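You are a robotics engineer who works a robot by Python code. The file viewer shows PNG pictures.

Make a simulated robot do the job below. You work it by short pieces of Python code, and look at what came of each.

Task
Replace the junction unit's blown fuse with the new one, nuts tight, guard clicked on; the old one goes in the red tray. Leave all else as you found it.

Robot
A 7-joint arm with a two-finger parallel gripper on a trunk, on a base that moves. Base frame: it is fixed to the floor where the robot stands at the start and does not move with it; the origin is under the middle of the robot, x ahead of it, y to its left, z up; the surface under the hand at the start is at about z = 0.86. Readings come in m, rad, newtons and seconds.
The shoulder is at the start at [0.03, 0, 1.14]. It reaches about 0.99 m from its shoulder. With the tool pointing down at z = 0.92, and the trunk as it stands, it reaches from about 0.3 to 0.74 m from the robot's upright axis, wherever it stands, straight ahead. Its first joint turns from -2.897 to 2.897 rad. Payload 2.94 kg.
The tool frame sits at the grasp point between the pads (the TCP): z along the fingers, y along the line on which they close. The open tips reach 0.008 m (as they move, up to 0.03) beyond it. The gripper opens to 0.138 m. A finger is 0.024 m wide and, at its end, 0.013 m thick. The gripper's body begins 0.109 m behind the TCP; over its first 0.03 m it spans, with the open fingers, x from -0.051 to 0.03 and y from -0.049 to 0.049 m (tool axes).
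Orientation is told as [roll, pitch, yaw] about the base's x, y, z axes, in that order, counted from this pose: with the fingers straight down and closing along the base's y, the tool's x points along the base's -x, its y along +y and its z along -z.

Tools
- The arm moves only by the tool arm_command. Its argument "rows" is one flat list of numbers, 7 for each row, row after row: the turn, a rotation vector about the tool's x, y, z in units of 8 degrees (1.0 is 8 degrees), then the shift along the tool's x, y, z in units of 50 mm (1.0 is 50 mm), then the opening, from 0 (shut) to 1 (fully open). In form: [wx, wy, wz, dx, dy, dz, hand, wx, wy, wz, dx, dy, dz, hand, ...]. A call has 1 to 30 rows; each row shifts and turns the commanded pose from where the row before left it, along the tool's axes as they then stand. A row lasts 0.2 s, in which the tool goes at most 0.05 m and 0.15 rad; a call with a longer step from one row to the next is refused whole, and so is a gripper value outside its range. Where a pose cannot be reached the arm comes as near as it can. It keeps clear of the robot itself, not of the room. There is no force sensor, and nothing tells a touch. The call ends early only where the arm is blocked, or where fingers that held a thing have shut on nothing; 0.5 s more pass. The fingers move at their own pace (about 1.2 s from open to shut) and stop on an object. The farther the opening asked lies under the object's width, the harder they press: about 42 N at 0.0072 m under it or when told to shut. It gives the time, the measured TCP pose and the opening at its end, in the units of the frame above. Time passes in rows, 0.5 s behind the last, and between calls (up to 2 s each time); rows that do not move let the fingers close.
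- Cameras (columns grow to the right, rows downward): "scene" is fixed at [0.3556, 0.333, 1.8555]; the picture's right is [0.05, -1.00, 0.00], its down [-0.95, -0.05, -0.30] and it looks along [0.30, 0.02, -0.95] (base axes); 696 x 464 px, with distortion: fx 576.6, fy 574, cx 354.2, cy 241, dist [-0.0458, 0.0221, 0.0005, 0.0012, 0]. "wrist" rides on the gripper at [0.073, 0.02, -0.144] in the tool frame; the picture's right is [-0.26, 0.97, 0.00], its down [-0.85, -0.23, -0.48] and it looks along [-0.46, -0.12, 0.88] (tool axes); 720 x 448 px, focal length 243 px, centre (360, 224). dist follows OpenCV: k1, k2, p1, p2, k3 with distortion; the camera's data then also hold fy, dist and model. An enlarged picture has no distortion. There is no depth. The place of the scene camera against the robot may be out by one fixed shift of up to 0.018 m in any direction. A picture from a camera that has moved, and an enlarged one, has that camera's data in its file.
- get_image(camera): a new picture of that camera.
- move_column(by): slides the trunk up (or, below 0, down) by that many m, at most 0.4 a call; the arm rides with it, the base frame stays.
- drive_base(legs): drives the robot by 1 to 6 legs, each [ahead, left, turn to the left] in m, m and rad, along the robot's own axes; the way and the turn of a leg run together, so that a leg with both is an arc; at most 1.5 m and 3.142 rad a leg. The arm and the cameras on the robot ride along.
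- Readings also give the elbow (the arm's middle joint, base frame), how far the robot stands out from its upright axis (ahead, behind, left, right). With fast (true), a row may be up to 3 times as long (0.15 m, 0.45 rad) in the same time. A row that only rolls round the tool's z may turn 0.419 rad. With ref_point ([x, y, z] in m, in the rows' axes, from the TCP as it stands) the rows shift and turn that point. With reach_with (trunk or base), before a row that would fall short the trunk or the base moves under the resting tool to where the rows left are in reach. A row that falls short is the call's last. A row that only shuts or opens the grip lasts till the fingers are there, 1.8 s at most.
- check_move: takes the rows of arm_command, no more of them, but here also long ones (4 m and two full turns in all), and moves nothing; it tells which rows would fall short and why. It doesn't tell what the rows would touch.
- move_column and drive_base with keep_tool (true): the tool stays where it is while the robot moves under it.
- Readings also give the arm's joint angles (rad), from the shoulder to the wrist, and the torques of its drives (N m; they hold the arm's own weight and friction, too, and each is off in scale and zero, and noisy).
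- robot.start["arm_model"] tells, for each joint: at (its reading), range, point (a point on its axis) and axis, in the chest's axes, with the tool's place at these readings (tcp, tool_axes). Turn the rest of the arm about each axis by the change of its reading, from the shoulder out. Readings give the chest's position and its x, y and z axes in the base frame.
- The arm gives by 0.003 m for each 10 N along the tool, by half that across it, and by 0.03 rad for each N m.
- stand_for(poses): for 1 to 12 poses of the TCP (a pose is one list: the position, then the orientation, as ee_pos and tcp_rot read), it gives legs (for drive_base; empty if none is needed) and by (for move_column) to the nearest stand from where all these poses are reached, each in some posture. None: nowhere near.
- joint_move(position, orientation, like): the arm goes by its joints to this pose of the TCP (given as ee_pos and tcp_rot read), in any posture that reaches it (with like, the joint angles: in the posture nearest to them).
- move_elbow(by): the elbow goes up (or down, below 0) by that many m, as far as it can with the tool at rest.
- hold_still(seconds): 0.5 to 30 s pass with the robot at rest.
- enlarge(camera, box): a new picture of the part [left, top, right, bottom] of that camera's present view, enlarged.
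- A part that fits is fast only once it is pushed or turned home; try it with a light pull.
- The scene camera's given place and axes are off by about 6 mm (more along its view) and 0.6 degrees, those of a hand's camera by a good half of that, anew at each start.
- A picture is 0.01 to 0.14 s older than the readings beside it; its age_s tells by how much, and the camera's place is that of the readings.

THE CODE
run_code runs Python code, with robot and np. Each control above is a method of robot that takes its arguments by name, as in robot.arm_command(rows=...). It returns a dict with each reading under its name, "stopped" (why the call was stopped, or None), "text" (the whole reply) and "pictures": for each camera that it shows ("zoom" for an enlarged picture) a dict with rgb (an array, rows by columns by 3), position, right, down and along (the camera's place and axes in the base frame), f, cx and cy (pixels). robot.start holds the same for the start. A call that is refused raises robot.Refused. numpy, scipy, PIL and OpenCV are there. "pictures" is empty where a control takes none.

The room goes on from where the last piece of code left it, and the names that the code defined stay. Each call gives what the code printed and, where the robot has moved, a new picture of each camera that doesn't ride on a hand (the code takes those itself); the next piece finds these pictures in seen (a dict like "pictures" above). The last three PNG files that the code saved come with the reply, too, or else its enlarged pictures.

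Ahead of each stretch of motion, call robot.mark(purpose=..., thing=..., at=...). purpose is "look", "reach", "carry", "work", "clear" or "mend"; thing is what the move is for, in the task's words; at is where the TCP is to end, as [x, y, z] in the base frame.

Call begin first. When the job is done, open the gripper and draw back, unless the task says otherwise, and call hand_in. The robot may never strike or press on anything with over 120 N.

Request:
begin()

```text
The code runs in /workdir/runs/start0.
clock: 0.0
ee_pos: [0.4188, -0.1065, 1.0507]
tcp_rot: [-0.001, -0.002, 0.001]
width: 0.1379
joint angles: [0.25, 0.168, -0.017, 1.995, 0.003, 0.979, -0.269]
joint torques: [-2.74, -9.8, -0.22, -8.28, 0.17, 0.04, -0.07]
elbow: [0.1205, -0.0258, 1.4892]
trunk travel left (down, up): [-0.36, 0.093]
robot x, y, heading: [0.0015, -0.0012, 0.001]
stands out: [0.47, 0.283, 0.283, 0.283]
chest position: [0.0004, 0.0011, 1.1416]
chest axes: [[1.0, 0.0, 0.0], [0.0, 1.0, 0.0], [0.0, 0.0, 1.0]]
at 0 s; pictures: scene
```

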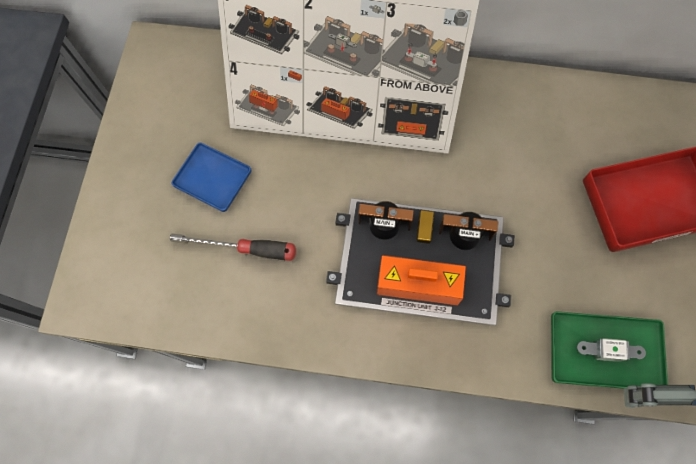

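```python
from PIL import Image
import cv2
print(robot.start.keys())
print(robot.start['text'])
print(robot.start['arm_model'])
def sv(p,name):
    Image.fromarray(p['rgb']).save(name)
r=robot.enlarge(camera='scene',box=[215,0,485,160]); sv(r['pictures']['zoom'],'a.png'); print({k:v for k,v in r['pictures']['zoom'].items() if k!='rgb'}, r['pictures']['zoom']['rgb'].shape)
r=robot.enlarge(camera='scene',box=[315,185,525,335]); sv(r['pictures']['zoom'],'b.png')
r=robot.get_image(camera='wrist'); sv(r['pictures']['wrist'],'c.png'); print({k:v for k,v in r['pictures']['wrist'].items() if k!='rgb'})
```

```text
dict_keys(['stopped', 'text', 'clock', 'ee_pos', 'tcp_rot', 'width', 'joint angles', 'joint torques', 'elbow', 'trunk travel left (down, up)', 'robot x, y, heading', 'stands out', 'chest position', 'chest axes', 'pictures', 'arm_model'])
clock: 0.0
ee_pos: [0.4188, -0.1065, 1.0507]
tcp_rot: [-0.001, -0.002, 0.001]
width: 0.1379
joint angles: [0.25, 0.168, -0.017, 1.995, 0.003, 0.979, -0.269]
joint torques: [-2.74, -9.8, -0.22, -8.28, 0.17, 0.04, -0.07]
elbow: [0.1205, -0.0258, 1.4892]
trunk travel left (down, up): [-0.36, 0.093]
robot x, y, heading: [0.0015, -0.0012, 0.001]
stands out: [0.47, 0.283, 0.283, 0.283]
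chest position: [0.0004, 0.0011, 1.1416]
chest axes: [[1.0, 0.0, 0.0], [0.0, 1.0, 0.0], [0.0, 0.0, 1.0]]
{'at': [0.24976, 0.16842, -0.0178, 1.99491, 0.00349, 0.97826, -0.26913], 'range': [[-2.86234, 2.86234], [-1.46608, 2.05949], [-2.56563, 2.56563], [0.03491, 2.56563], [-2.86234, 2.86234], [-2.00713, 2.00713], [-3.00197, 3.00197]], 'point': [[0.03, 0.0, -0.14], [0.03, 0.0, 0.0], [0.0475, -0.0045, 0.1065], [0.121, -0.0238, 0.3492], [0.229, -0.0535, 0.315], [0.4193, -0.106, 0.1821], [0.4193, -0.106, 0.1121]], 'axis': [[0.0, 0.0, -1.0], [0.2471, 0.969, 0.0], [0.1624, -0.0414, 0.9859], [0.2641, 0.9645, -0.003], [0.7997, -0.2207, -0.5584], [0.266, 0.964, -0.0001], [0.0, -0.0001, -1.0]], 'slides': [False, False, False, False, False, False, False], 'tcp': [0.4193, -0.1061, -0.0899], 'tool_axes': [[-1.0, 0.0, 0.0], [0.0, 1.0, -0.0001], [0.0, -0.0001, -1.0]]}
{'position': array([0.3556, 0.333 , 1.8555]), 'right': array([ 0.0502, -0.9987,  0.    ]), 'down': array([-0.9521, -0.0478, -0.3019]), 'along': array([ 0.3016,  0.0152, -0.9533]), 'f': 1471.7, 'cx': 359.4, 'cy': 636.3, 'age_s': 0.061} (460, 696, 3)
{'position': array([ 0.3487, -0.0855,  1.1941]), 'right': array([2.625e-01, 9.650e-01, 7.000e-04]), 'down': array([ 0.849 , -0.2313,  0.4752]), 'along': array([ 0.4587, -0.1242, -0.8799]), 'f': 243.1, 'cx': 360.0, 'cy': 224.0, 'age_s': 0.036}
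at 0 s; pictures: a.png, b.png, c.png
```

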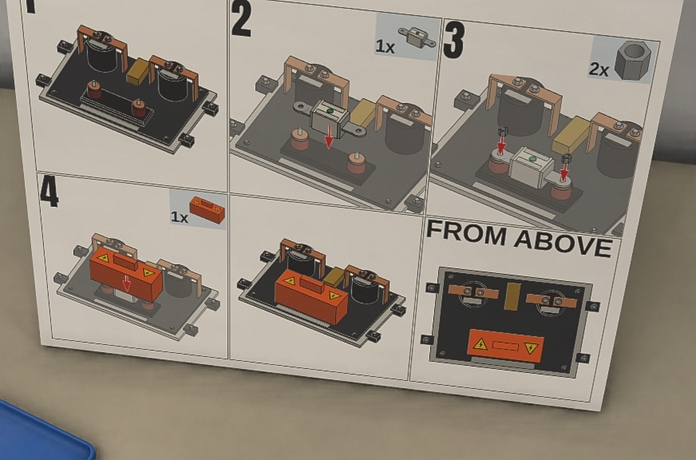

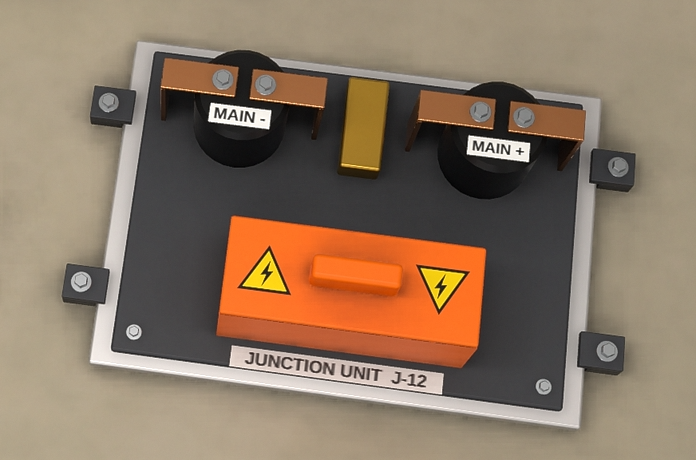

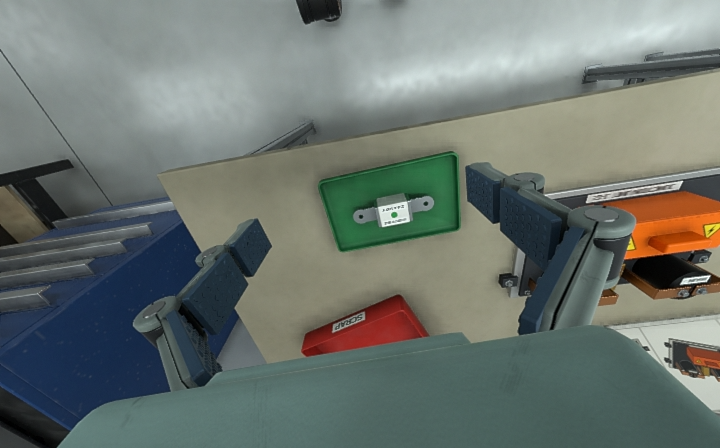

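```python
def zoom(box,name,cam='scene'):
    r=robot.enlarge(camera=cam,box=box); p=r['pictures']['zoom']; sv(p,name); return p
zd=zoom([160,200,310,300],'a.png')
zf=zoom([545,305,675,392],'b.png')
zs=zoom([375,0,480,85],'c.png')
```

```text
at 0 s; pictures: a.png, b.png, c.png
```

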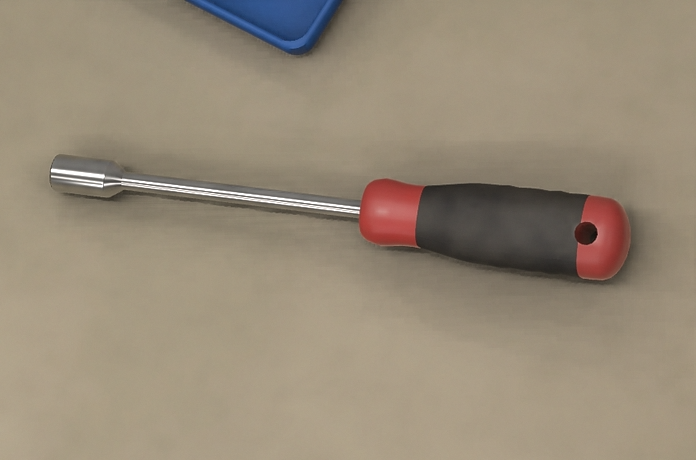

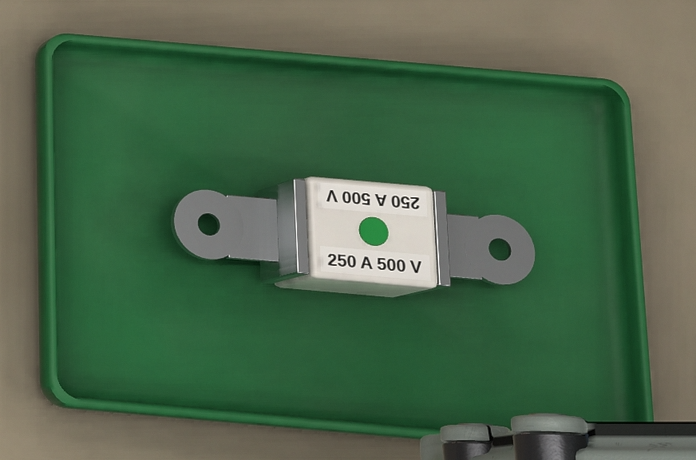

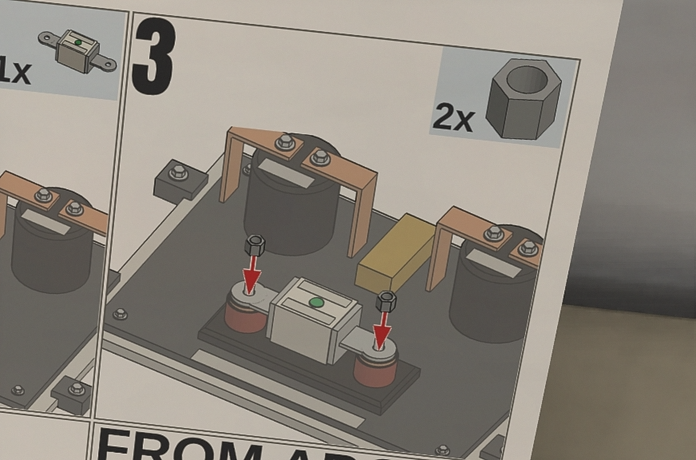

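```python
z1=zoom([162,220,222,260],'a.png')
z2=zoom([295,0,395,80],'b.png')
z3=zoom([160,135,280,220],'c.png')
```

```text
at 0 s; pictures: a.png, b.png, c.png
```

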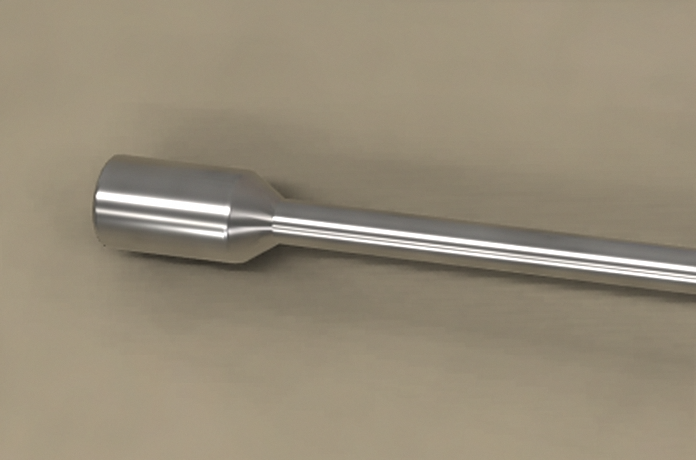

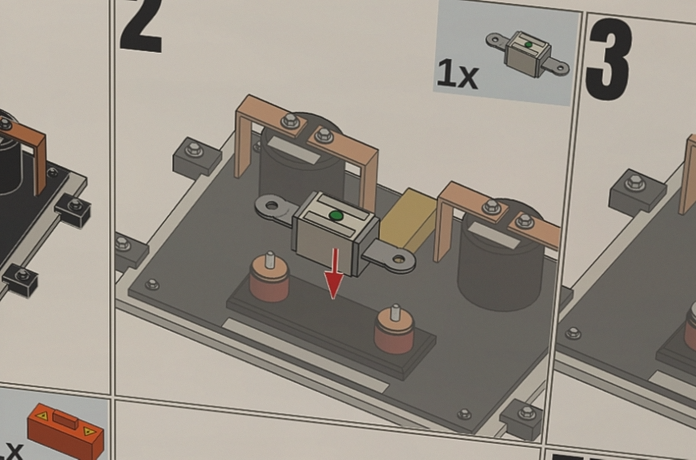

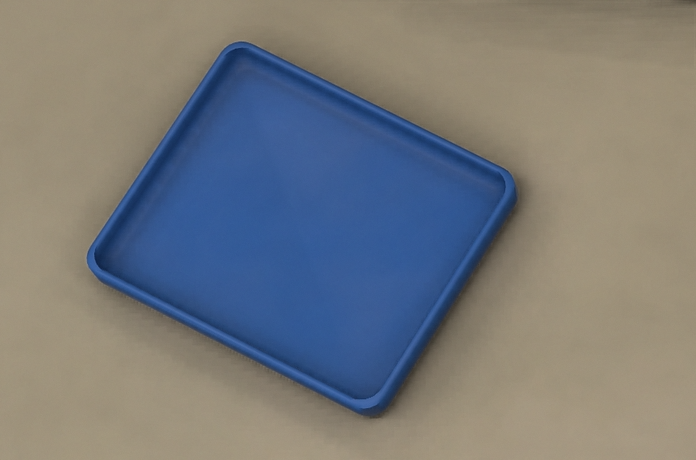

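```python
from scipy.spatial.transform import Rotation as Ro, Slerp
from scipy.optimize import least_squares
np.set_printoptions(precision=4,suppress=True,linewidth=160)
R0=np.diag([-1.,1,-1])
def Rof(rpy): return Ro.from_euler('xyz',rpy).as_matrix()@R0
def rpyof(R): return Ro.from_matrix(R@R0.T).as_euler('xyz')
def ray(p,u,v):
    d=np.array(p['along'])+(u-p['cx'])/p['f']*np.array(p['right'])+(v-p['cy'])/p['f']*np.array(p['down'])
    return np.array(p['position']),d/np.linalg.norm(d)
def onz(p,u,v,z):
    o,d=ray(p,u,v); return o+d*(z-o[2])/d[2]
def tri(rays):
    A=np.zeros((3,3));b=np.zeros(3)
    for o,d in rays:
        M=np.eye(3)-np.outer(d,d);A+=M;b+=M@o
    x=np.linalg.solve(A,b)
    return x,[float(np.linalg.norm(np.cross(x-o,d))) for o,d in rays]
def proj(p,X):
    d=np.array(X)-p['position']; z=d@p['along']
    return np.array([p['cx']+p['f']*(d@p['right'])/z,p['cy']+p['f']*(d@p['down'])/z]).T
w0f=zoom([310,140,490,252],'a.png','wrist')
w0g=zoom([560,170,720,310],'b.png','wrist')
zg=zoom([365,243,479,319],'c.png')
st0=robot.start
for p in (w0f,w0g,zg): print({k:v for k,v in p.items() if k!='rgb'},p['rgb'].shape)
print(robot.get_image(camera='wrist').keys())
```

```text
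{'position': array([ 0.3487, -0.0855,  1.1941]), 'right': array([0.2625, 0.965 , 0.0007]), 'down': array([ 0.849 , -0.2313,  0.4752]), 'along': array([ 0.4587, -0.1242, -0.8799]), 'f': 972.4, 'cx': 200.0, 'cy': 336.0, 'age_s': 0.036} (448, 720, 3)
{'position': array([ 0.3487, -0.0855,  1.1941]), 'right': array([0.2625, 0.965 , 0.0007]), 'down': array([ 0.849 , -0.2313,  0.4752]), 'along': array([ 0.4587, -0.1242, -0.8799]), 'f': 777.9, 'cx': -432.0, 'cy': 172.8, 'age_s': 0.036} (448, 720, 3)
{'position': array([0.3556, 0.333 , 1.8555]), 'right': array([ 0.0502, -0.9987,  0.    ]), 'down': array([-0.9521, -0.0478, -0.3019]), 'along': array([ 0.3016,  0.0152, -0.9533]), 'f': 3464.0, 'cx': -60.1, 'cy': -12.1, 'age_s': 0.061} (460, 696, 3)
dict_keys(['stopped', 'text', 'taken', 'pictures'])
at 0 s; pictures: a.png, b.png, c.png
```

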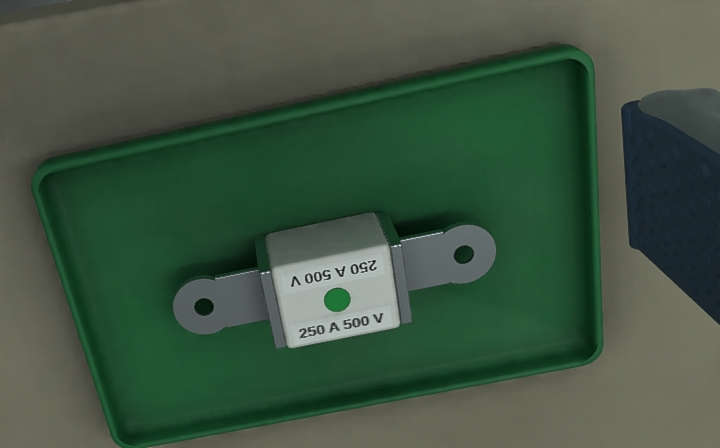

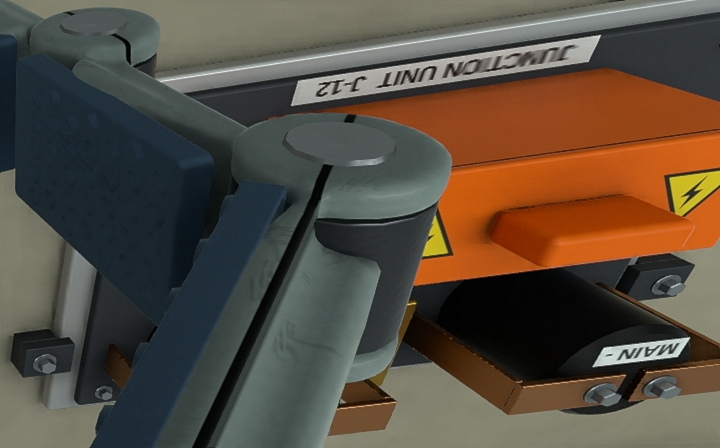

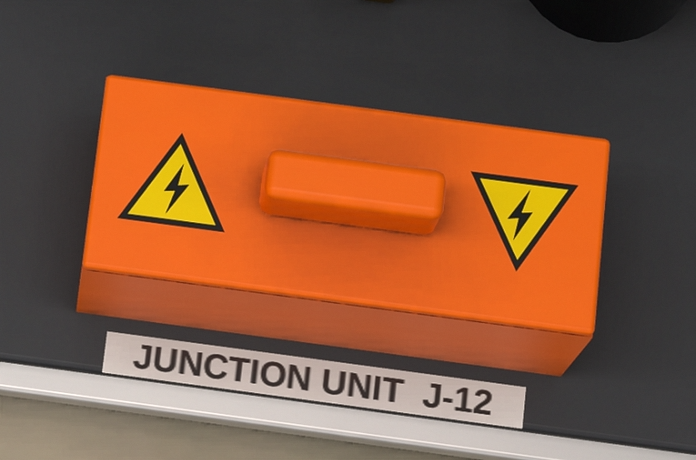

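```python
for n,a,b in [('hole+y',(464,254),(208,223)),('hole-y',(204,307),(499,249)),('dot',(337,299),(373,231)),('tray',(575,46),(45,398)),('tray2',(600,360),(48,40))]:
    print(n,tri([ray(w0f,*a),ray(zf,*b)]))
for n,a,b in [('t1',(665,175),(224,232)),('t2',(453,255),(471,171)),('lab',(601,35),(103,373)),('lab2',(298,81),(523,428)),('lab3',(290,106),(526,387))]:
    print(n,tri([ray(w0g,*a),ray(zg,*b)]))
zu=zoom([315,185,525,335],'b.png')
for n,a,b in [('bolt',(665,388),(222,77)),('bolt2',(606,396),(265,84)),('clamp',(47,364),(619,166)),('clamp2',(672,287),(108,101))]:
    print(n,tri([ray(w0g,*a),ray(zu,*b)]))
```

```text
hole+y (array([ 0.4907, -0.0366,  0.9087]), [0.00027911587269118665, 0.0002791158726912006])
hole-y (array([ 0.4846, -0.1217,  0.9171]), [0.0015519512286331443, 0.001551951228633135])
dot (array([ 0.4875, -0.0797,  0.9263]), [0.0006522468754957982, 0.0006522468754957745])
tray (array([0.4381, 0.01  , 0.8883]), [0.0024963723082362015, 0.002496372308236329])
tray2 (array([0.5492, 0.0063, 0.8969]), [0.0007128995747661265, 0.0007128995747661689])
t1 (array([0.5816, 0.2661, 0.9446]), [0.003137983392697614, 0.003137983392697607])
t2 (array([0.6008, 0.2   , 0.9451]), [0.0021270420332389767, 0.002127042033239132])
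lab (array([0.5533, 0.2953, 0.8883]), [0.0037251942612655797, 0.0037251942612655992])
lab2 (array([0.542 , 0.1772, 0.8909]), [0.0026669571545101076, 0.002666957154510089])
lab3 (array([0.5538, 0.1762, 0.8904]), [0.0026045798111857506, 0.0026045798111856617])
bolt (array([0.7031, 0.3078, 0.9434]), [0.0018861813538709887, 0.0018861813538709634])
bolt2 (array([0.7001, 0.2837, 0.9443]), [0.0021773793421547127, 0.0021773793421549564])
clamp (array([0.6766, 0.0772, 0.8932]), [0.0007089493351255311, 0.0007089493351253657])
clamp2 (array([0.7065, 0.3723, 0.8884]), [0.002828532250522879, 0.0028285322505225904])
at 0 s; pictures: b.png
```

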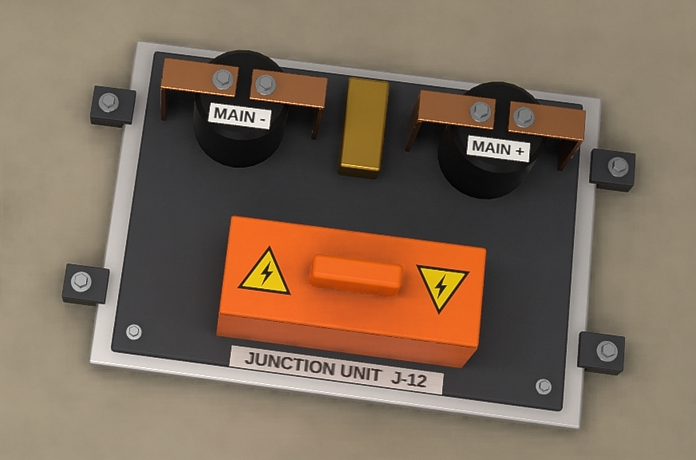

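```python
c=[onz(zg,*q,0.938) for q in [(107,75),(610,140),(595,335),(83,267)]]
print(np.array(c)); 
for i in range(4):
    d=c[(i+1)%4]-c[i]; print(np.linalg.norm(d),np.degrees(np.arctan2(d[1],d[0])))
print('centre',np.mean(c,0))
print('handle',[onz(zg,*q,0.956) for q in [(268,151),(446,171),(442,212),(263,192)]])
print('driver',[onz(zd,*q,z) for q,z in [((50,173),.868),((362,210),.875),((630,240),.877),((490,184),.877),((482,266),.877),((85,157),.868),((81,195),.868)]])
print('blue',[onz(z3,*q,.872) for q in [(237,42),(517,180),(375,410),(88,262)]])
zr=zoom([560,130,696,260],'a.png')
zall=zoom([0,0,696,464],'b.png')
print('edge',[onz(zall,*q,.86) for q in [(36,333),(400,385),(690,425)]])
print('red',[onz(zall,*q,.90) for q in [(586,175),(615,251),(696,235),(696,148)]])
import inspect
print([m for m in dir(robot) if not m.startswith('_')])
```

```text
[[0.623  0.3004 0.938 ]
 [0.6114 0.162  0.938 ]
 [0.5568 0.1665 0.938 ]
 [0.5686 0.3049 0.938 ]]
0.1388051380251034 -94.79665347498054
0.05480403968509729 175.31314874759775
0.1389087814347236 85.12824949143014
0.05462187270104869 -4.79507703584571
centre [0.59   0.2335 0.938 ]
handle [array([0.5987, 0.2571, 0.956 ]), array([0.5956, 0.2093, 0.956 ]), array([0.5842, 0.2103, 0.956 ]), array([0.5873, 0.2582, 0.956 ])]
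driver [array([0.6577, 0.6822, 0.868 ]), array([0.6466, 0.5557, 0.875 ]), array([0.6391, 0.4498, 0.877 ]), array([0.6591, 0.5064, 0.877 ]), array([0.6257, 0.5063, 0.877 ]), array([0.6651, 0.6693, 0.868 ]), array([0.6493, 0.6687, 0.868 ])]
blue [array([0.8491, 0.6531, 0.872 ]), array([0.8008, 0.5483, 0.872 ]), array([0.7129, 0.5877, 0.872 ]), array([0.7624, 0.6935, 0.872 ])]
edge [array([0.4668, 0.9071, 0.86  ]), array([0.4097, 0.2578, 0.86  ]), array([ 0.3687, -0.235 ,  0.86  ])]
red [array([ 0.8048, -0.0763,  0.9   ]), array([ 0.6588, -0.117 ,  0.9   ]), array([ 0.6963, -0.2656,  0.9   ]), array([ 0.8713, -0.2889,  0.9   ])]
['Refused', 'start']
at 0 s; pictures: a.png, b.png
```

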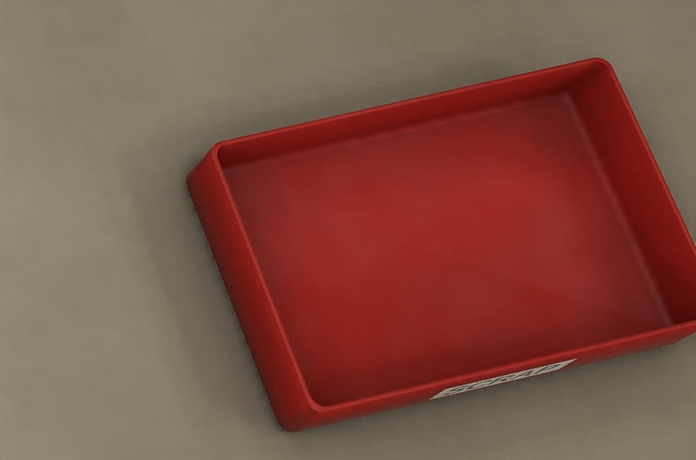

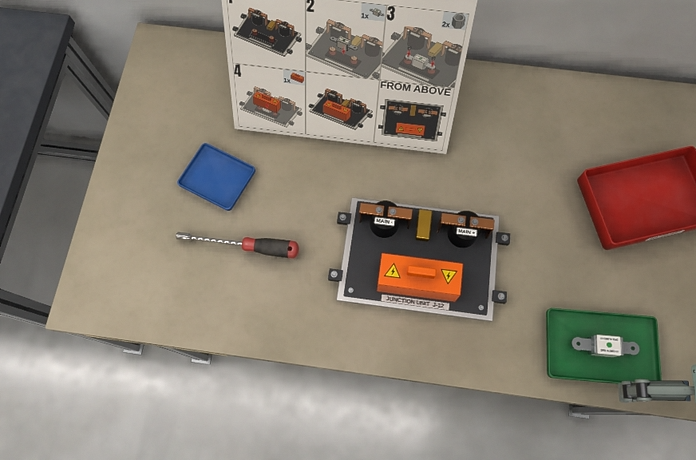

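```python
print(robot.stand_for(poses=[[0.59,0.23,0.97,0,0,1.487],[0.75,-0.18,0.91,0,0,1.8],[0.49,-0.09,0.9,0,0,1.5],[0.52,0.48,0.95,0,0,1.487],[0.64,0.5,0.9,0,0,1.5]])['text'])
robot.mark(purpose='reach',thing='guard',at=[0.51,0.015,1.05])
r=robot.drive_base(legs=[[0.09,0.12,0]]); print(r['text'])
```

```text
legs: [[0.225, 0.075, 0.0]]
by: 0.0
clock: 1.8
ee_pos: [0.5088, 0.0148, 1.0512]
tcp_rot: [0.0, -0.001, 0.004]
width: 0.1379
joint angles: [0.25, 0.169, -0.017, 1.995, 0.003, 0.979, -0.269]
joint torques: [-2.77, -10.04, -0.53, -7.91, 0.28, 0.0, -0.08]
elbow: [0.2087, 0.0952, 1.4902]
trunk travel left (down, up): [-0.36, 0.093]
robot x, y, heading: [0.0886, 0.1195, 0.001]
stands out: [0.47, 0.283, 0.283, 0.283]
chest position: [0.0897, 0.1184, 1.1384]
chest axes: [[1.0, 0.0035, 0.0002], [-0.0035, 1.0, 0.0002], [-0.0002, -0.0002, 1.0]]
at 2 s; pictures: scene
```

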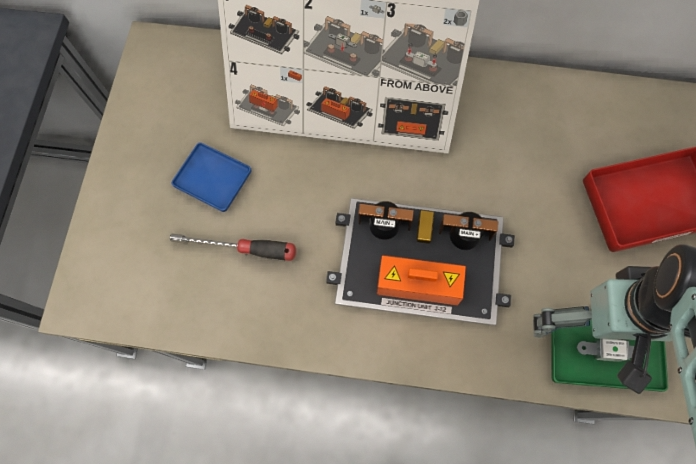

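```python
st1=r
def wrist(name=None):
    p=robot.get_image(camera='wrist')['pictures']['wrist']
    if name: sv(p,name)
    return p
def zoomat(X,half,name,cam='wrist'):
    p=robot.get_image(camera=cam)['pictures'][cam]
    u,v=proj(p,X); H,W=p['rgb'].shape[:2]; hv=half*H/W
    u=np.clip(u,half,W-half); v=np.clip(v,hv,H-hv)
    q=robot.enlarge(camera=cam,box=[int(round(u-half)),int(round(v-hv)),int(round(u+half)),int(round(v+hv))])['pictures']['zoom']
    if name: sv(q,name)
    return q
w1=wrist('a.png')
w1f=zoomat([0.49,-0.09,0.89],90,'b.png')
w1g=zoomat([0.59,0.23,0.93],110,'c.png')
```

```text
at 2 s; pictures: a.png, b.png, c.png
```

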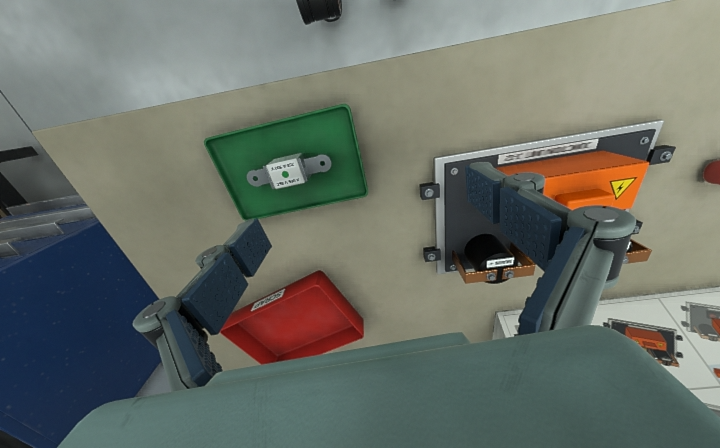

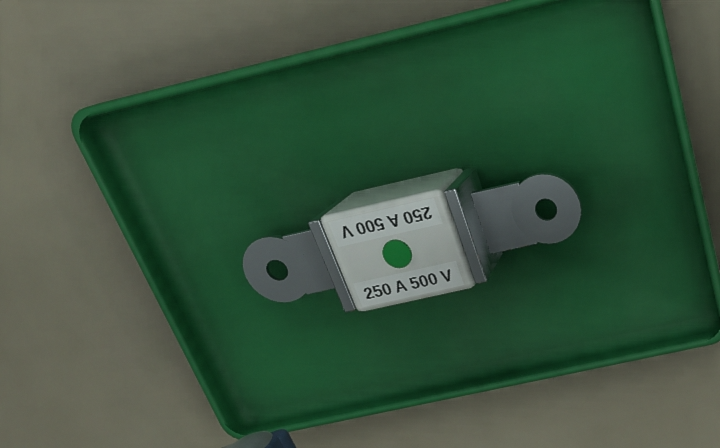

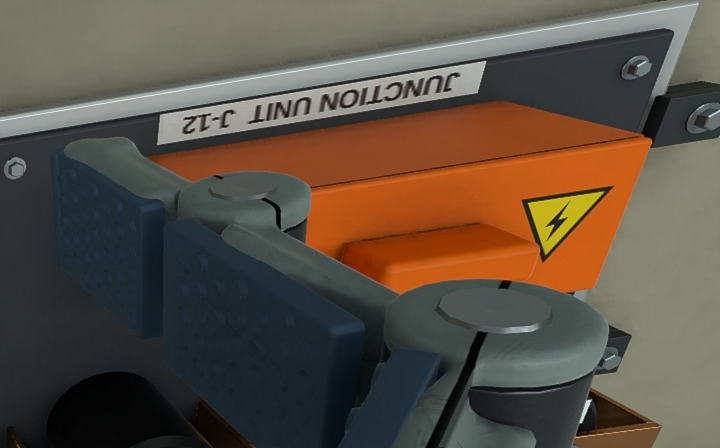

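```python
for n,a,b in [('hole+y',(464,254),(546,209)),('hole-y',(204,307),(277,270)),('dot',(337,299),(397,253))]:
    print(n,tri([ray(w0f,*a),ray(w1f,*b)]))
for n,a,b,c_ in [('t1',(665,175),(522,200),(224,232)),('lab',(601,35),(486,61),(103,373)),('lab2',(298,81),(160,114),(523,428)),('lab3',(290,106),(157,146),(526,387))]:
    print(n,tri([ray(w0g,*a),ray(w1g,*b)]),tri([ray(zg,*c_),ray(w1g,*b)]))
print(tri([ray(zg,118,217),ray(w1g,614,185)]),tri([ray(zg,182,133),ray(w1g,543,262)]))
print(robot.check_move(rows=[0,0,-5,-1,2,0,0.5])['text'])
```

```text
hole+y (array([ 0.502 , -0.0326,  0.8858]), [0.00034393509345267184, 0.0003439350934526527])
hole-y (array([ 0.4984, -0.1244,  0.8853]), [0.00038532279706677484, 0.0003853227970668597])
dot (array([ 0.5001, -0.0786,  0.9   ]), [0.0003727976145579639, 0.0003727976145580542])
t1 (array([0.5903, 0.2746, 0.9387]), [0.00047033048374482635, 0.0004703304837449405]) (array([0.5811, 0.2666, 0.9477]), [0.003288441760708733, 0.0032884417607086736])
lab (array([0.5619, 0.3043, 0.8811]), [0.0004560718617146558, 0.00045607186171489253]) (array([0.5532, 0.2958, 0.8914]), [0.004097222643207787, 0.00409722264320796])
lab2 (array([0.551 , 0.1861, 0.8804]), [0.0006433956732279268, 0.0006433956732279523]) (array([0.5413, 0.1786, 0.8975]), [0.003037784809251433, 0.003037784809251362])
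lab3 (array([0.5642, 0.186 , 0.8787]), [0.00038875326859559236, 0.0003887532685954711]) (array([0.553 , 0.1776, 0.8977]), [0.003191792231201968, 0.0031917922312016678])
(array([0.5841, 0.2953, 0.9463]), [0.0032403759974175958, 0.003240375997417475]) (array([0.6076, 0.2788, 0.947 ]), [0.0026246531711240557, 0.0026246531711238545])
every row is in reach
at 2 s; pictures: scene
```

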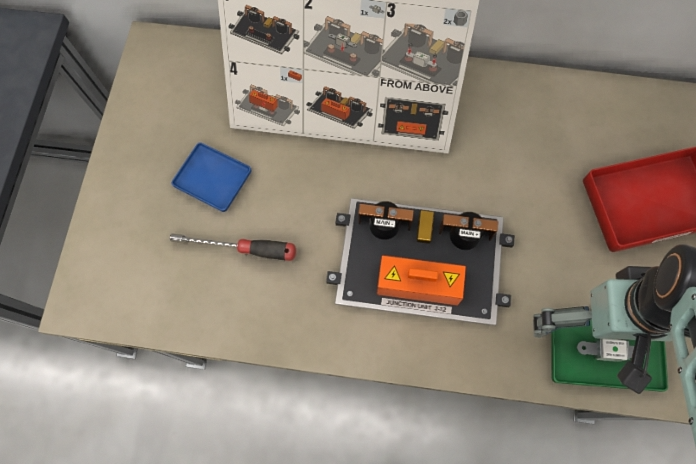

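```python
WMAX=0.138
class S: pass
S.p=np.array(st1['ee_pos'],float); S.R=Rof([0,-0.001,0.003]); S.g=1.0; S.log=[]; S.last=st1
def Ry(deg): return Rof([0,0,np.radians(deg)])
def mkrows(poses,p=None,R=None):
    p=S.p.copy() if p is None else p; R=S.R.copy() if R is None else R; rows=[]
    for (p2,R2,g) in poses:
        w=Ro.from_matrix(R.T@R2).as_rotvec()/np.radians(8); d=R.T@(np.array(p2)-p)/0.05
        w[np.abs(w)<1e-9]=0; d[np.abs(d)<1e-9]=0
        rows+= [float(x) for x in w]+[float(x) for x in d]+[float(np.clip(g,0,1))]
        p,R=np.array(p2,float),R2
    return rows
def send(poses,quiet=False,**kw):
    assert len(poses)<=30,len(poses)
    r=robot.arm_command(rows=mkrows(poses),**kw)
    S.p,S.R,S.g=np.array(poses[-1][0],float),poses[-1][1],poses[-1][2]
    S.last=r
    e=np.array(r['ee_pos'])-S.p; er=Ro.from_matrix(Rof(r['tcp_rot'])@S.R.T).as_rotvec()
    S.log.append((S.p.copy(),S.R.copy(),S.g,{k:v for k,v in r.items() if k!='pictures'}))
    if not quiet or r['stopped']:
        print('t',r['clock'],'pos',r['ee_pos'],'err mm',(e*1000).round(1),'rot err mrad',(er*1000).round(0),'w',r['width'],'stopped',r['stopped'])
        print('   q',r['joint angles'],'tau',r['joint torques'])
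    return r
def seg(a,b,n=None,v=0.04,w=0.14,ease=True,gfrac=1.0):
    (p1,R1,g1),(p2,R2,g2)=a,b; p1=np.array(p1,float);p2=np.array(p2,float)
    rv=Ro.from_matrix(R1.T@R2).as_rotvec()
    if n is None: n=int(np.ceil(max(np.linalg.norm(p2-p1)/v,np.linalg.norm(rv)/w,1)))+(1 if ease else 0)
    wt=np.ones(n)
    if ease and n>2: wt[0]=wt[-1]=0.5
    s=np.cumsum(wt)/wt.sum()
    return [(p1+(p2-p1)*t,R1@Ro.from_rotvec(rv*t).as_matrix(),g2) for t in s]
def cur(): return (S.p.copy(),S.R.copy(),S.g)
def go(p=None,R=None,wd=None,**kw):
    b=(S.p if p is None else p,S.R if R is None else R,S.g if wd is None else wd/WMAX)
    return send(seg(cur(),b,**kw))
UY=-4.8
tgt=[0.601,0.242,1.02]
robot.mark(purpose='reach',thing='guard',at=tgt)
r=go(tgt,Ry(90+UY),0.045)
print(r['pictures'].keys())
w2=wrist('a.png'); w2g=zoomat([0.601,0.242,0.945],130,'b.png')
```

```text
t 4.7 pos [0.6021, 0.2422, 1.0196] err mm [ 1.1  0.2 -0.4] rot err mrad [-4. -2.  2.] w 0.0443 stopped None
   q [0.01, 0.461, 0.337, 1.698, -0.18, 1.012, -1.094] tau [-2.51, -12.98, 0.91, -7.91, 0.25, -0.02, 0.03]
dict_keys([])
at 5 s; pictures: scene, a.png, b.png
```

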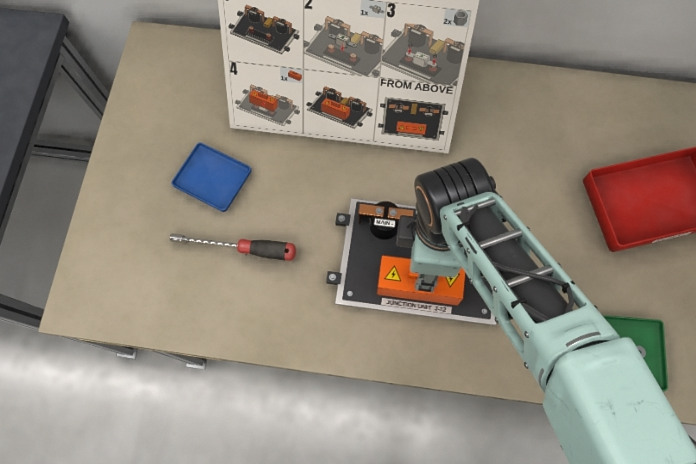

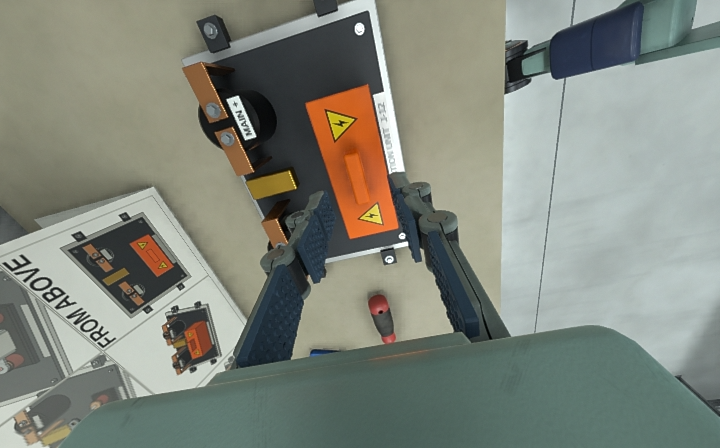

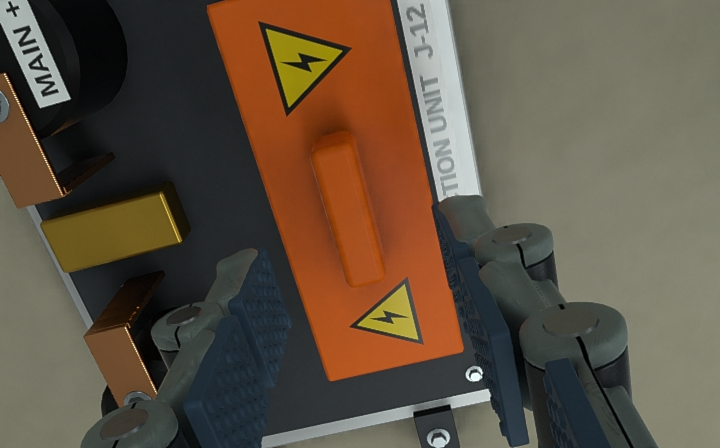

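```python
st2=r
w2a=zoom([270,75,430,175],'a.png','wrist')
w2b=zoom([280,160,440,260],'b.png','wrist')
w2c=zoom([170,0,410,150],'c.png','wrist')
print(tri([ray(w0g,665,175),ray(w1g,522,200),ray(w2g,408,278)]))
print(tri([ray(w1g,614,185),ray(w2g,423,344)]),tri([ray(w1g,543,262),ray(w2g,351,326)]))
def camtool(p,st):
    R=Rof(st['tcp_rot']); return R.T@(p['position']-np.array(st['ee_pos'])),R.T@np.c_[p['right'],p['down'],p['along']]
for p,s in ((w0f,st0),(w1f,st1),(w2a,st2)): print(camtool(p,s))
```

```text
(array([0.5898, 0.271 , 0.9405]), [0.0011097980803601787, 0.002172912313613684, 0.003233126685478157])
(array([0.5929, 0.2988, 0.9399]), [0.0030824835204485623, 0.003082483520448416]) (array([0.6155, 0.2811, 0.9419]), [0.0027965392554589784, 0.0027965392554589914])
(array([ 0.0698,  0.0209, -0.1436]), array([[-0.2635, -0.8497, -0.4568],
       [ 0.9647, -0.2326, -0.1238],
       [-0.0011, -0.4733,  0.8809]]))
(array([ 0.0709,  0.0191, -0.1427]), array([[-0.2615, -0.8494, -0.4584],
       [ 0.9653, -0.2305, -0.1234],
       [-0.0008, -0.4749,  0.8802]]))
(array([ 0.0707,  0.0195, -0.1424]), array([[-0.2611, -0.8486, -0.4602],
       [ 0.9653, -0.2299, -0.1237],
       [-0.0009, -0.4765,  0.8791]]))
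at 5 s; pictures: a.png, b.png, c.png
```

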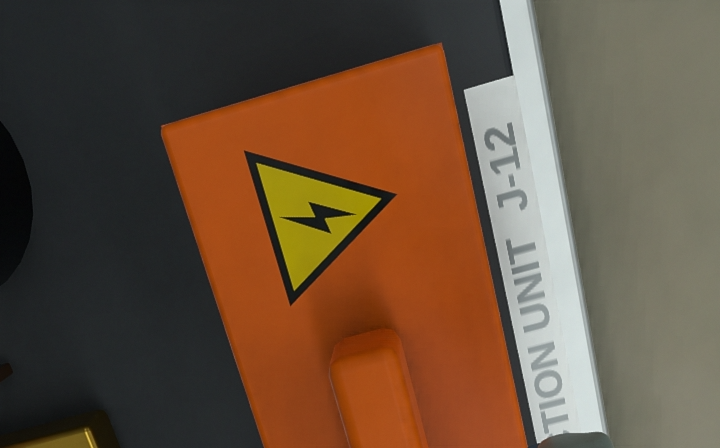

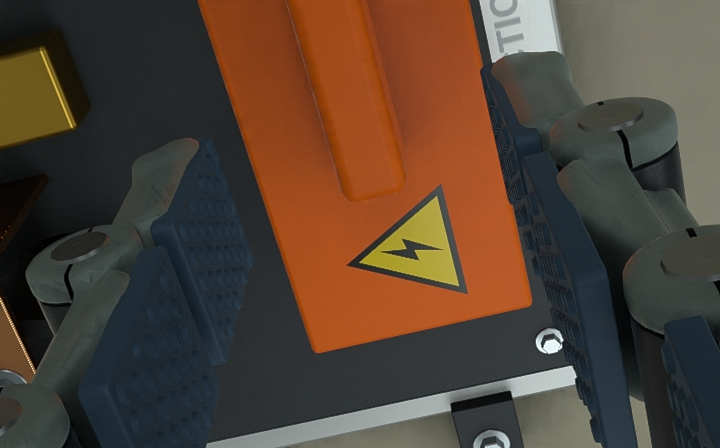

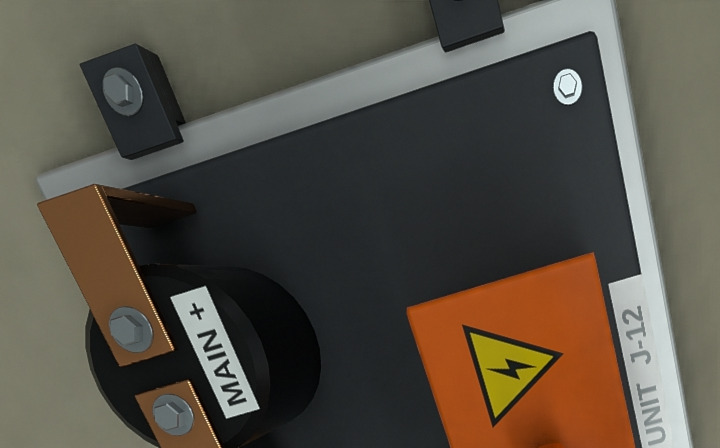

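```python
OBS=[]  # (point name, picture, u, v, cam)
def ob(n,p,u,v): OBS.append((n,p,u,v,'s' if p['position'][2]>1.8 else 'w'))
for n,l in {
 'nh+':[(w0f,464,254),(w1f,546,209),(zf,208,223)],
 'nh-':[(w0f,204,307),(w1f,277,270),(zf,499,249)],
 'ndot':[(w0f,337,299),(w1f,397,253),(zf,373,231)],
 't1':[(w0g,665,175),(w1g,522,200),(w2b,442,184),(zg,224,232)],
 't1b':[(w1g,614,185),(w2b,467,294),(zg,118,217)],
 't1c':[(w1g,543,262),(w2b,347,265),(zg,182,133)],
 't2':[(w0g,453,255),(w2a,290,306),(zg,471,171)],
 't2b':[(w2a,244,150),(zg,578,185)],
 't2c':[(w2a,397,194),(zg,516,270)],
 'lab':[(w0g,601,35),(w1g,486,61),(zg,103,373)],
 'lab2':[(w0g,298,81),(w1g,160,114),(zg,523,428),(w2a,513,76)],
 'lab3':[(w0g,290,106),(w1g,157,146),(zg,526,387),(w2a,464,90)],
 'bolt':[(w0g,665,388),(zu,222,77)],
 'bolt2':[(w0g,606,396),(zu,265,84)],
 'clamp':[(w0g,48,365),(zu,619,166),(w2c,119,91)],
 'scr1':[(w1g,15,169),(w2c,568,85),(zu,544,386)],
 'scr2':[(w1g,641,68),(w2b,551,342),(zu,134,331)],
 'b3':[(w2c,126,329),(zu,524,116)],
 'b4':[(w2c,169,415),(zu,481,111)],
}.items():
    for p,u,v in l: ob(n,p,u,v)
def corr(p,c):
    Rc=np.c_[p['right'],p['down'],p['along']]; U,_,Vt=np.linalg.svd(Rc); Rc=U@Vt
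    R2=Rc@Ro.from_rotvec(c[3:6]).as_matrix(); q=dict(p)
    q['position']=p['position']+Rc@c[:3]; q['right'],q['down'],q['along']=R2.T
    return q
def BA(verbose=True):
    global CW,CS,PTS
    names=sorted({o[0] for o in OBS}); idx={n:i for i,n in enumerate(names)}
    X0=np.array([tri([ray(o[1],o[2],o[3]) for o in OBS if o[0]==n])[0] for n in names])
    def f(x):
        X=x[12:].reshape(-1,3); res=[x[:3]/0.003,x[3:6]/0.005,x[6:9]/0.012,x[9:12]/0.01]
        for n,p,u,v,c in OBS:
            q=corr(p,x[:6] if c=='w' else x[6:12]); z=(X[idx[n]]-q['position'])@q['along']
            res.append((proj(q,X[idx[n]])-[u,v])*z/p['f']/0.0004)
        return np.concatenate(res)
    s=least_squares(f,np.r_[np.zeros(12),X0.ravel()],x_scale=0.001,loss='soft_l1',f_scale=2)
    sd=np.sqrt(np.diag(np.linalg.inv(s.jac.T@s.jac)))
    CW,CS=s.x[:6],s.x[6:12]; PTS={n:s.x[12+3*i:15+3*i] for n,i in idx.items()}
    print('CW',CW*1000,sd[:6]*1000,'\nCS',CS*1000,'rms mm',np.sqrt(np.mean(s.fun[12:]**2))*0.4)
    if verbose:
        for n,i in idx.items(): print(n,PTS[n],(sd[12+3*i:15+3*i]*1000).round(1))
    rr=s.fun[12:].reshape(-1,2)*0.4
    for o,e in zip(OBS,rr):
        if np.linalg.norm(e)>0.8: print('  big',o[0],o[2:],e)
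BA()
def C(p): return corr(p,CS if p['position'][2]>1.8 else CW)
```

```text
CW [ 0.2487  4.335   1.7043 -3.2487 -1.3951 -7.3839] [0.5341 1.7006 2.8575 2.3348 1.6681 1.1839] 
CS [ 1.5649 -9.8001  6.8805  3.5806 -9.0566  1.3259] rms mm 0.16126718323165112
b3 [0.7027 0.1485 0.9358] [1.8 0.8 4.8]
b4 [0.704  0.1726 0.937 ] [1.5 0.6 4.3]
bolt [0.7169 0.3168 0.9366] [1.1 0.7 3.5]
bolt2 [0.7142 0.2925 0.9372] [1.1 0.7 3.5]
clamp [0.6941 0.0838 0.8813] [0.8 0.6 3.4]
lab [0.5659 0.3045 0.8783] [0.6 0.6 3.5]
lab2 [0.556  0.1856 0.8782] [0.5 0.3 3.4]
lab3 [0.5679 0.1844 0.8782] [0.5 0.3 3.4]
ndot [ 0.5056 -0.0805  0.9009] [0.5 0.7 3.4]
nh+ [ 0.5075 -0.0346  0.886 ] [0.5 0.6 3.4]
nh- [ 0.5041 -0.1264  0.8864] [0.6 0.7 3.4]
scr1 [0.563  0.1287 0.8798] [0.5 0.4 3.5]
scr2 [0.5826 0.3594 0.8806] [0.6 0.8 3.6]
t1 [0.5943 0.2748 0.9367] [0.6 0.5 3.4]
t1b [0.597  0.3038 0.9362] [0.7 0.6 3.5]
t1c [0.6212 0.2871 0.9365] [0.7 0.6 3.5]
t2 [0.6146 0.2081 0.9364] [0.6 0.4 3.4]
t2b [0.612  0.1791 0.9365] [0.9 0.5 4.5]
t2c [0.5874 0.1959 0.9366] [0.6 0.4 4. ]
at 5 s; pictures: none, as the robot has not moved
```

```python
MT=[camtool(p,s) for p,s in ((w0f,st0),(w1f,st1),(w2a,st2))]
def mount():
    t=np.mean([m[0] for m in MT],0); Rm=Ro.from_matrix([m[1] for m in MT]).mean().as_matrix(); return t,Rm
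def toolpose(p):
    t,Rm=mount(); Rc=np.c_[p['right'],p['down'],p['along']]; R=Ro.from_matrix(Rc@Rm.T).as_matrix(); return p['position']-R@t,R
def T(p):  # corrected camera in tool frame
    t,Rm=mount(); q=dict(p); q['position']=t; q['right'],q['down'],q['along']=Rm.T; return corr(q,CW)
def onpl(p,u,v,ax,val):
    o,d=ray(p,u,v); return o+d*(val-o[ax])/d[ax]
q=T(w2b)
print('L tip',onpl(q,211,137,1,-0.0222),onpl(q,254,262,1,-0.0222),'upper',onpl(q,165,222,1,-0.0222),onpl(q,224,365,1,-0.0222))
print('x=.012',onpl(q,211,137,0,0.012),onpl(q,481,66,0,0.012),'x=-.012',onpl(q,254,262,0,-0.012),onpl(q,509,203,0,-0.012))
gc=np.mean([PTS[k] for k in ('t1','t1b','t1c','t2','t2b','t2c')],0); print(gc)
cs=[onz(C(p),u,v,gc[2]) for p,u,v in [(w2a,161,126),(w2a,442,43),(w2b,533,306),(w2b,315,353)]]
print(np.array(cs),np.mean(cs,0))
for i in range(4):
    d=cs[(i+1)%4]-cs[i]; print(np.linalg.norm(d),np.degrees(np.arctan2(d[1],d[0])))
for z in (0.9365,0.95,0.955,0.96): print(z,onz(C(w2b),377,197,z),onz(C(w2a),365,350,z),onz(C(w2a),365,331,z))
print(toolpose(w2b)[0],rpyof(toolpose(w2b)[1]),S.p,rpyof(S.R))
```

```text
L tip [ 0.0101 -0.0222  0.0272] [-0.0138 -0.0222  0.0267] upper [ 0.0135 -0.0222 -0.013 ] [-0.0107 -0.0222 -0.0114]
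x=.012 [ 0.012  -0.0208  0.0213] [0.012  0.0235 0.0225] x=-.012 [-0.012  -0.0213  0.0229] [-0.012   0.0232  0.0223]
[0.6044 0.2415 0.9365]
[[0.6249 0.1702 0.9365]
 [0.5713 0.1749 0.9365]
 [0.5831 0.312  0.9365]
 [0.6368 0.3072 0.9365]] [0.604  0.2411 0.9365]
0.05385257111307852 174.93892938990356
0.13754098266892928 85.04807776324931
0.05391986672609055 -5.101423493550105
0.13750289573461122 -94.97992773149065
0.9365 [0.609  0.2729 0.9365] [0.6034 0.2212 0.9365] [0.6021 0.2177 0.9365]
0.95 [0.6071 0.2673 0.95  ] [0.6019 0.2187 0.95  ] [0.6006 0.2153 0.95  ]
0.955 [0.6064 0.2652 0.955 ] [0.6013 0.2177 0.955 ] [0.6001 0.2145 0.955 ]
0.96 [0.6058 0.2631 0.96  ] [0.6007 0.2168 0.96  ] [0.5996 0.2136 0.96  ]
[0.6024 0.2422 1.0192] [-0.0026  0.0022  1.4899] [0.601 0.242 1.02 ] [0.    0.    1.487]
at 5 s; pictures: none, as the robot has not moved
```

```python
UY=-5.0
G0=np.array([0.6035,0.2413,0.970])
robot.mark(purpose='reach',thing='guard',at=list(G0))
P=seg(cur(),(G0,Ry(90+UY),0.035/WMAX),n=4)+[(G0,Ry(90+UY),0)]
r=send(P)
def addmt():
    p=wrist(); MT.append(camtool(p,S.last)); tp,tR=toolpose(p)
    print('cam-derived err mm',((tp-S.p)*1000).round(2),'mrad',(Ro.from_matrix(tR@S.R.T).as_rotvec()*1000).round(1)); return p
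w3=addmt(); sv(w3,'a.png'); w3g=zoomat([0.604,0.241,0.945],130,'b.png')
```

```text
t 6.8 pos [0.6037, 0.2414, 0.968] err mm [ 0.2  0.1 -2. ] rot err mrad [-3. -3. -4.] w 0.014 stopped None
   q [-0.002, 0.534, 0.316, 1.745, -0.209, 0.894, -1.068] tau [-2.92, -13.76, 1.42, -7.49, 0.29, 0.17, -0.04]
cam-derived err mm [ 0.92 -2.06 -1.52] mrad [-3.3 -4.6 -3.1]
at 7 s; pictures: scene, a.png, b.png
```

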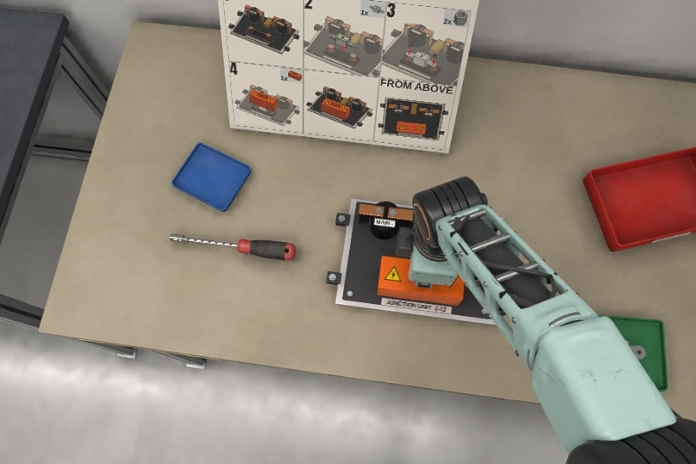

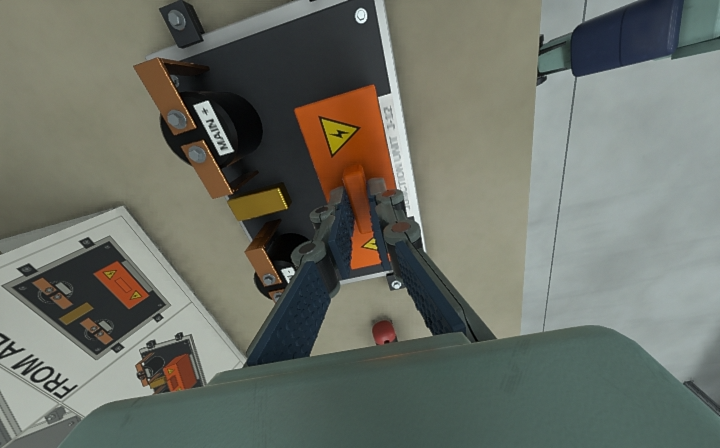

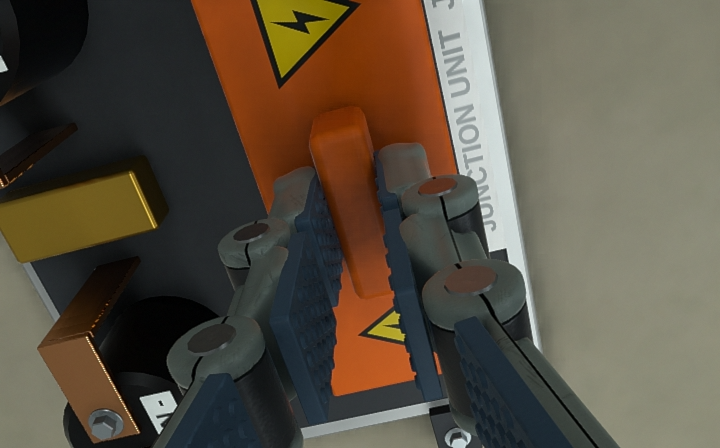

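```python
import time
def mosaic(k=4,box=(0,0,720,336)):
    tw,th=720//k,448//k; x0,y0,x1,y1=box
    rows=[];first=None
    for y in range(y0,y1,th):
        row=[]
        for x in range(x0,x1,tw):
            q=robot.enlarge(camera='wrist',box=[x,y,x+tw,y+th])['pictures']['zoom']
            if first is None: first=dict(q)
            row.append(q['rgb'])
        rows.append(np.hstack(row))
    first['rgb']=np.vstack(rows); first['cmd']=(S.p.copy(),S.R.copy()); first['st']={k:v for k,v in S.last.items() if k!='pictures'}
    return first
t=time.time(); m3=mosaic(box=(90,0,630,336)); print(time.time()-t,m3['rgb'].shape,m3['f'],m3['cx'],m3['cy'])
robot.mark(purpose='work',thing='guard',at=list(G0+[0,0,0.07]))
P=[(G0+[0,0,z],S.R,0) for z in (0.002,0.005,0.009,0.014,0.021,0.03,0.043,0.058,0.07)]
r=send(P)
w4=addmt(); sv(w4,'a.png')
z=zoom([315,185,525,335],'b.png')
```

```text
7.908117771148682 (1344, 2160, 3) 972.4 1080.0 896.0
t 9.0 pos [0.6037, 0.2408, 1.0392] err mm [ 0.2 -0.5 -0.8] rot err mrad [-3. -2. -4.] w 0.014 stopped None
   q [0.016, 0.443, 0.34, 1.663, -0.168, 1.065, -1.1] tau [-2.74, -13.27, 1.08, -8.62, 0.14, 0.06, -0.12]
cam-derived err mm [ 1.28 -0.62 -1.45] mrad [-3.  -0.3 -4.2]
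at 9 s; pictures: scene, a.png, b.png
```

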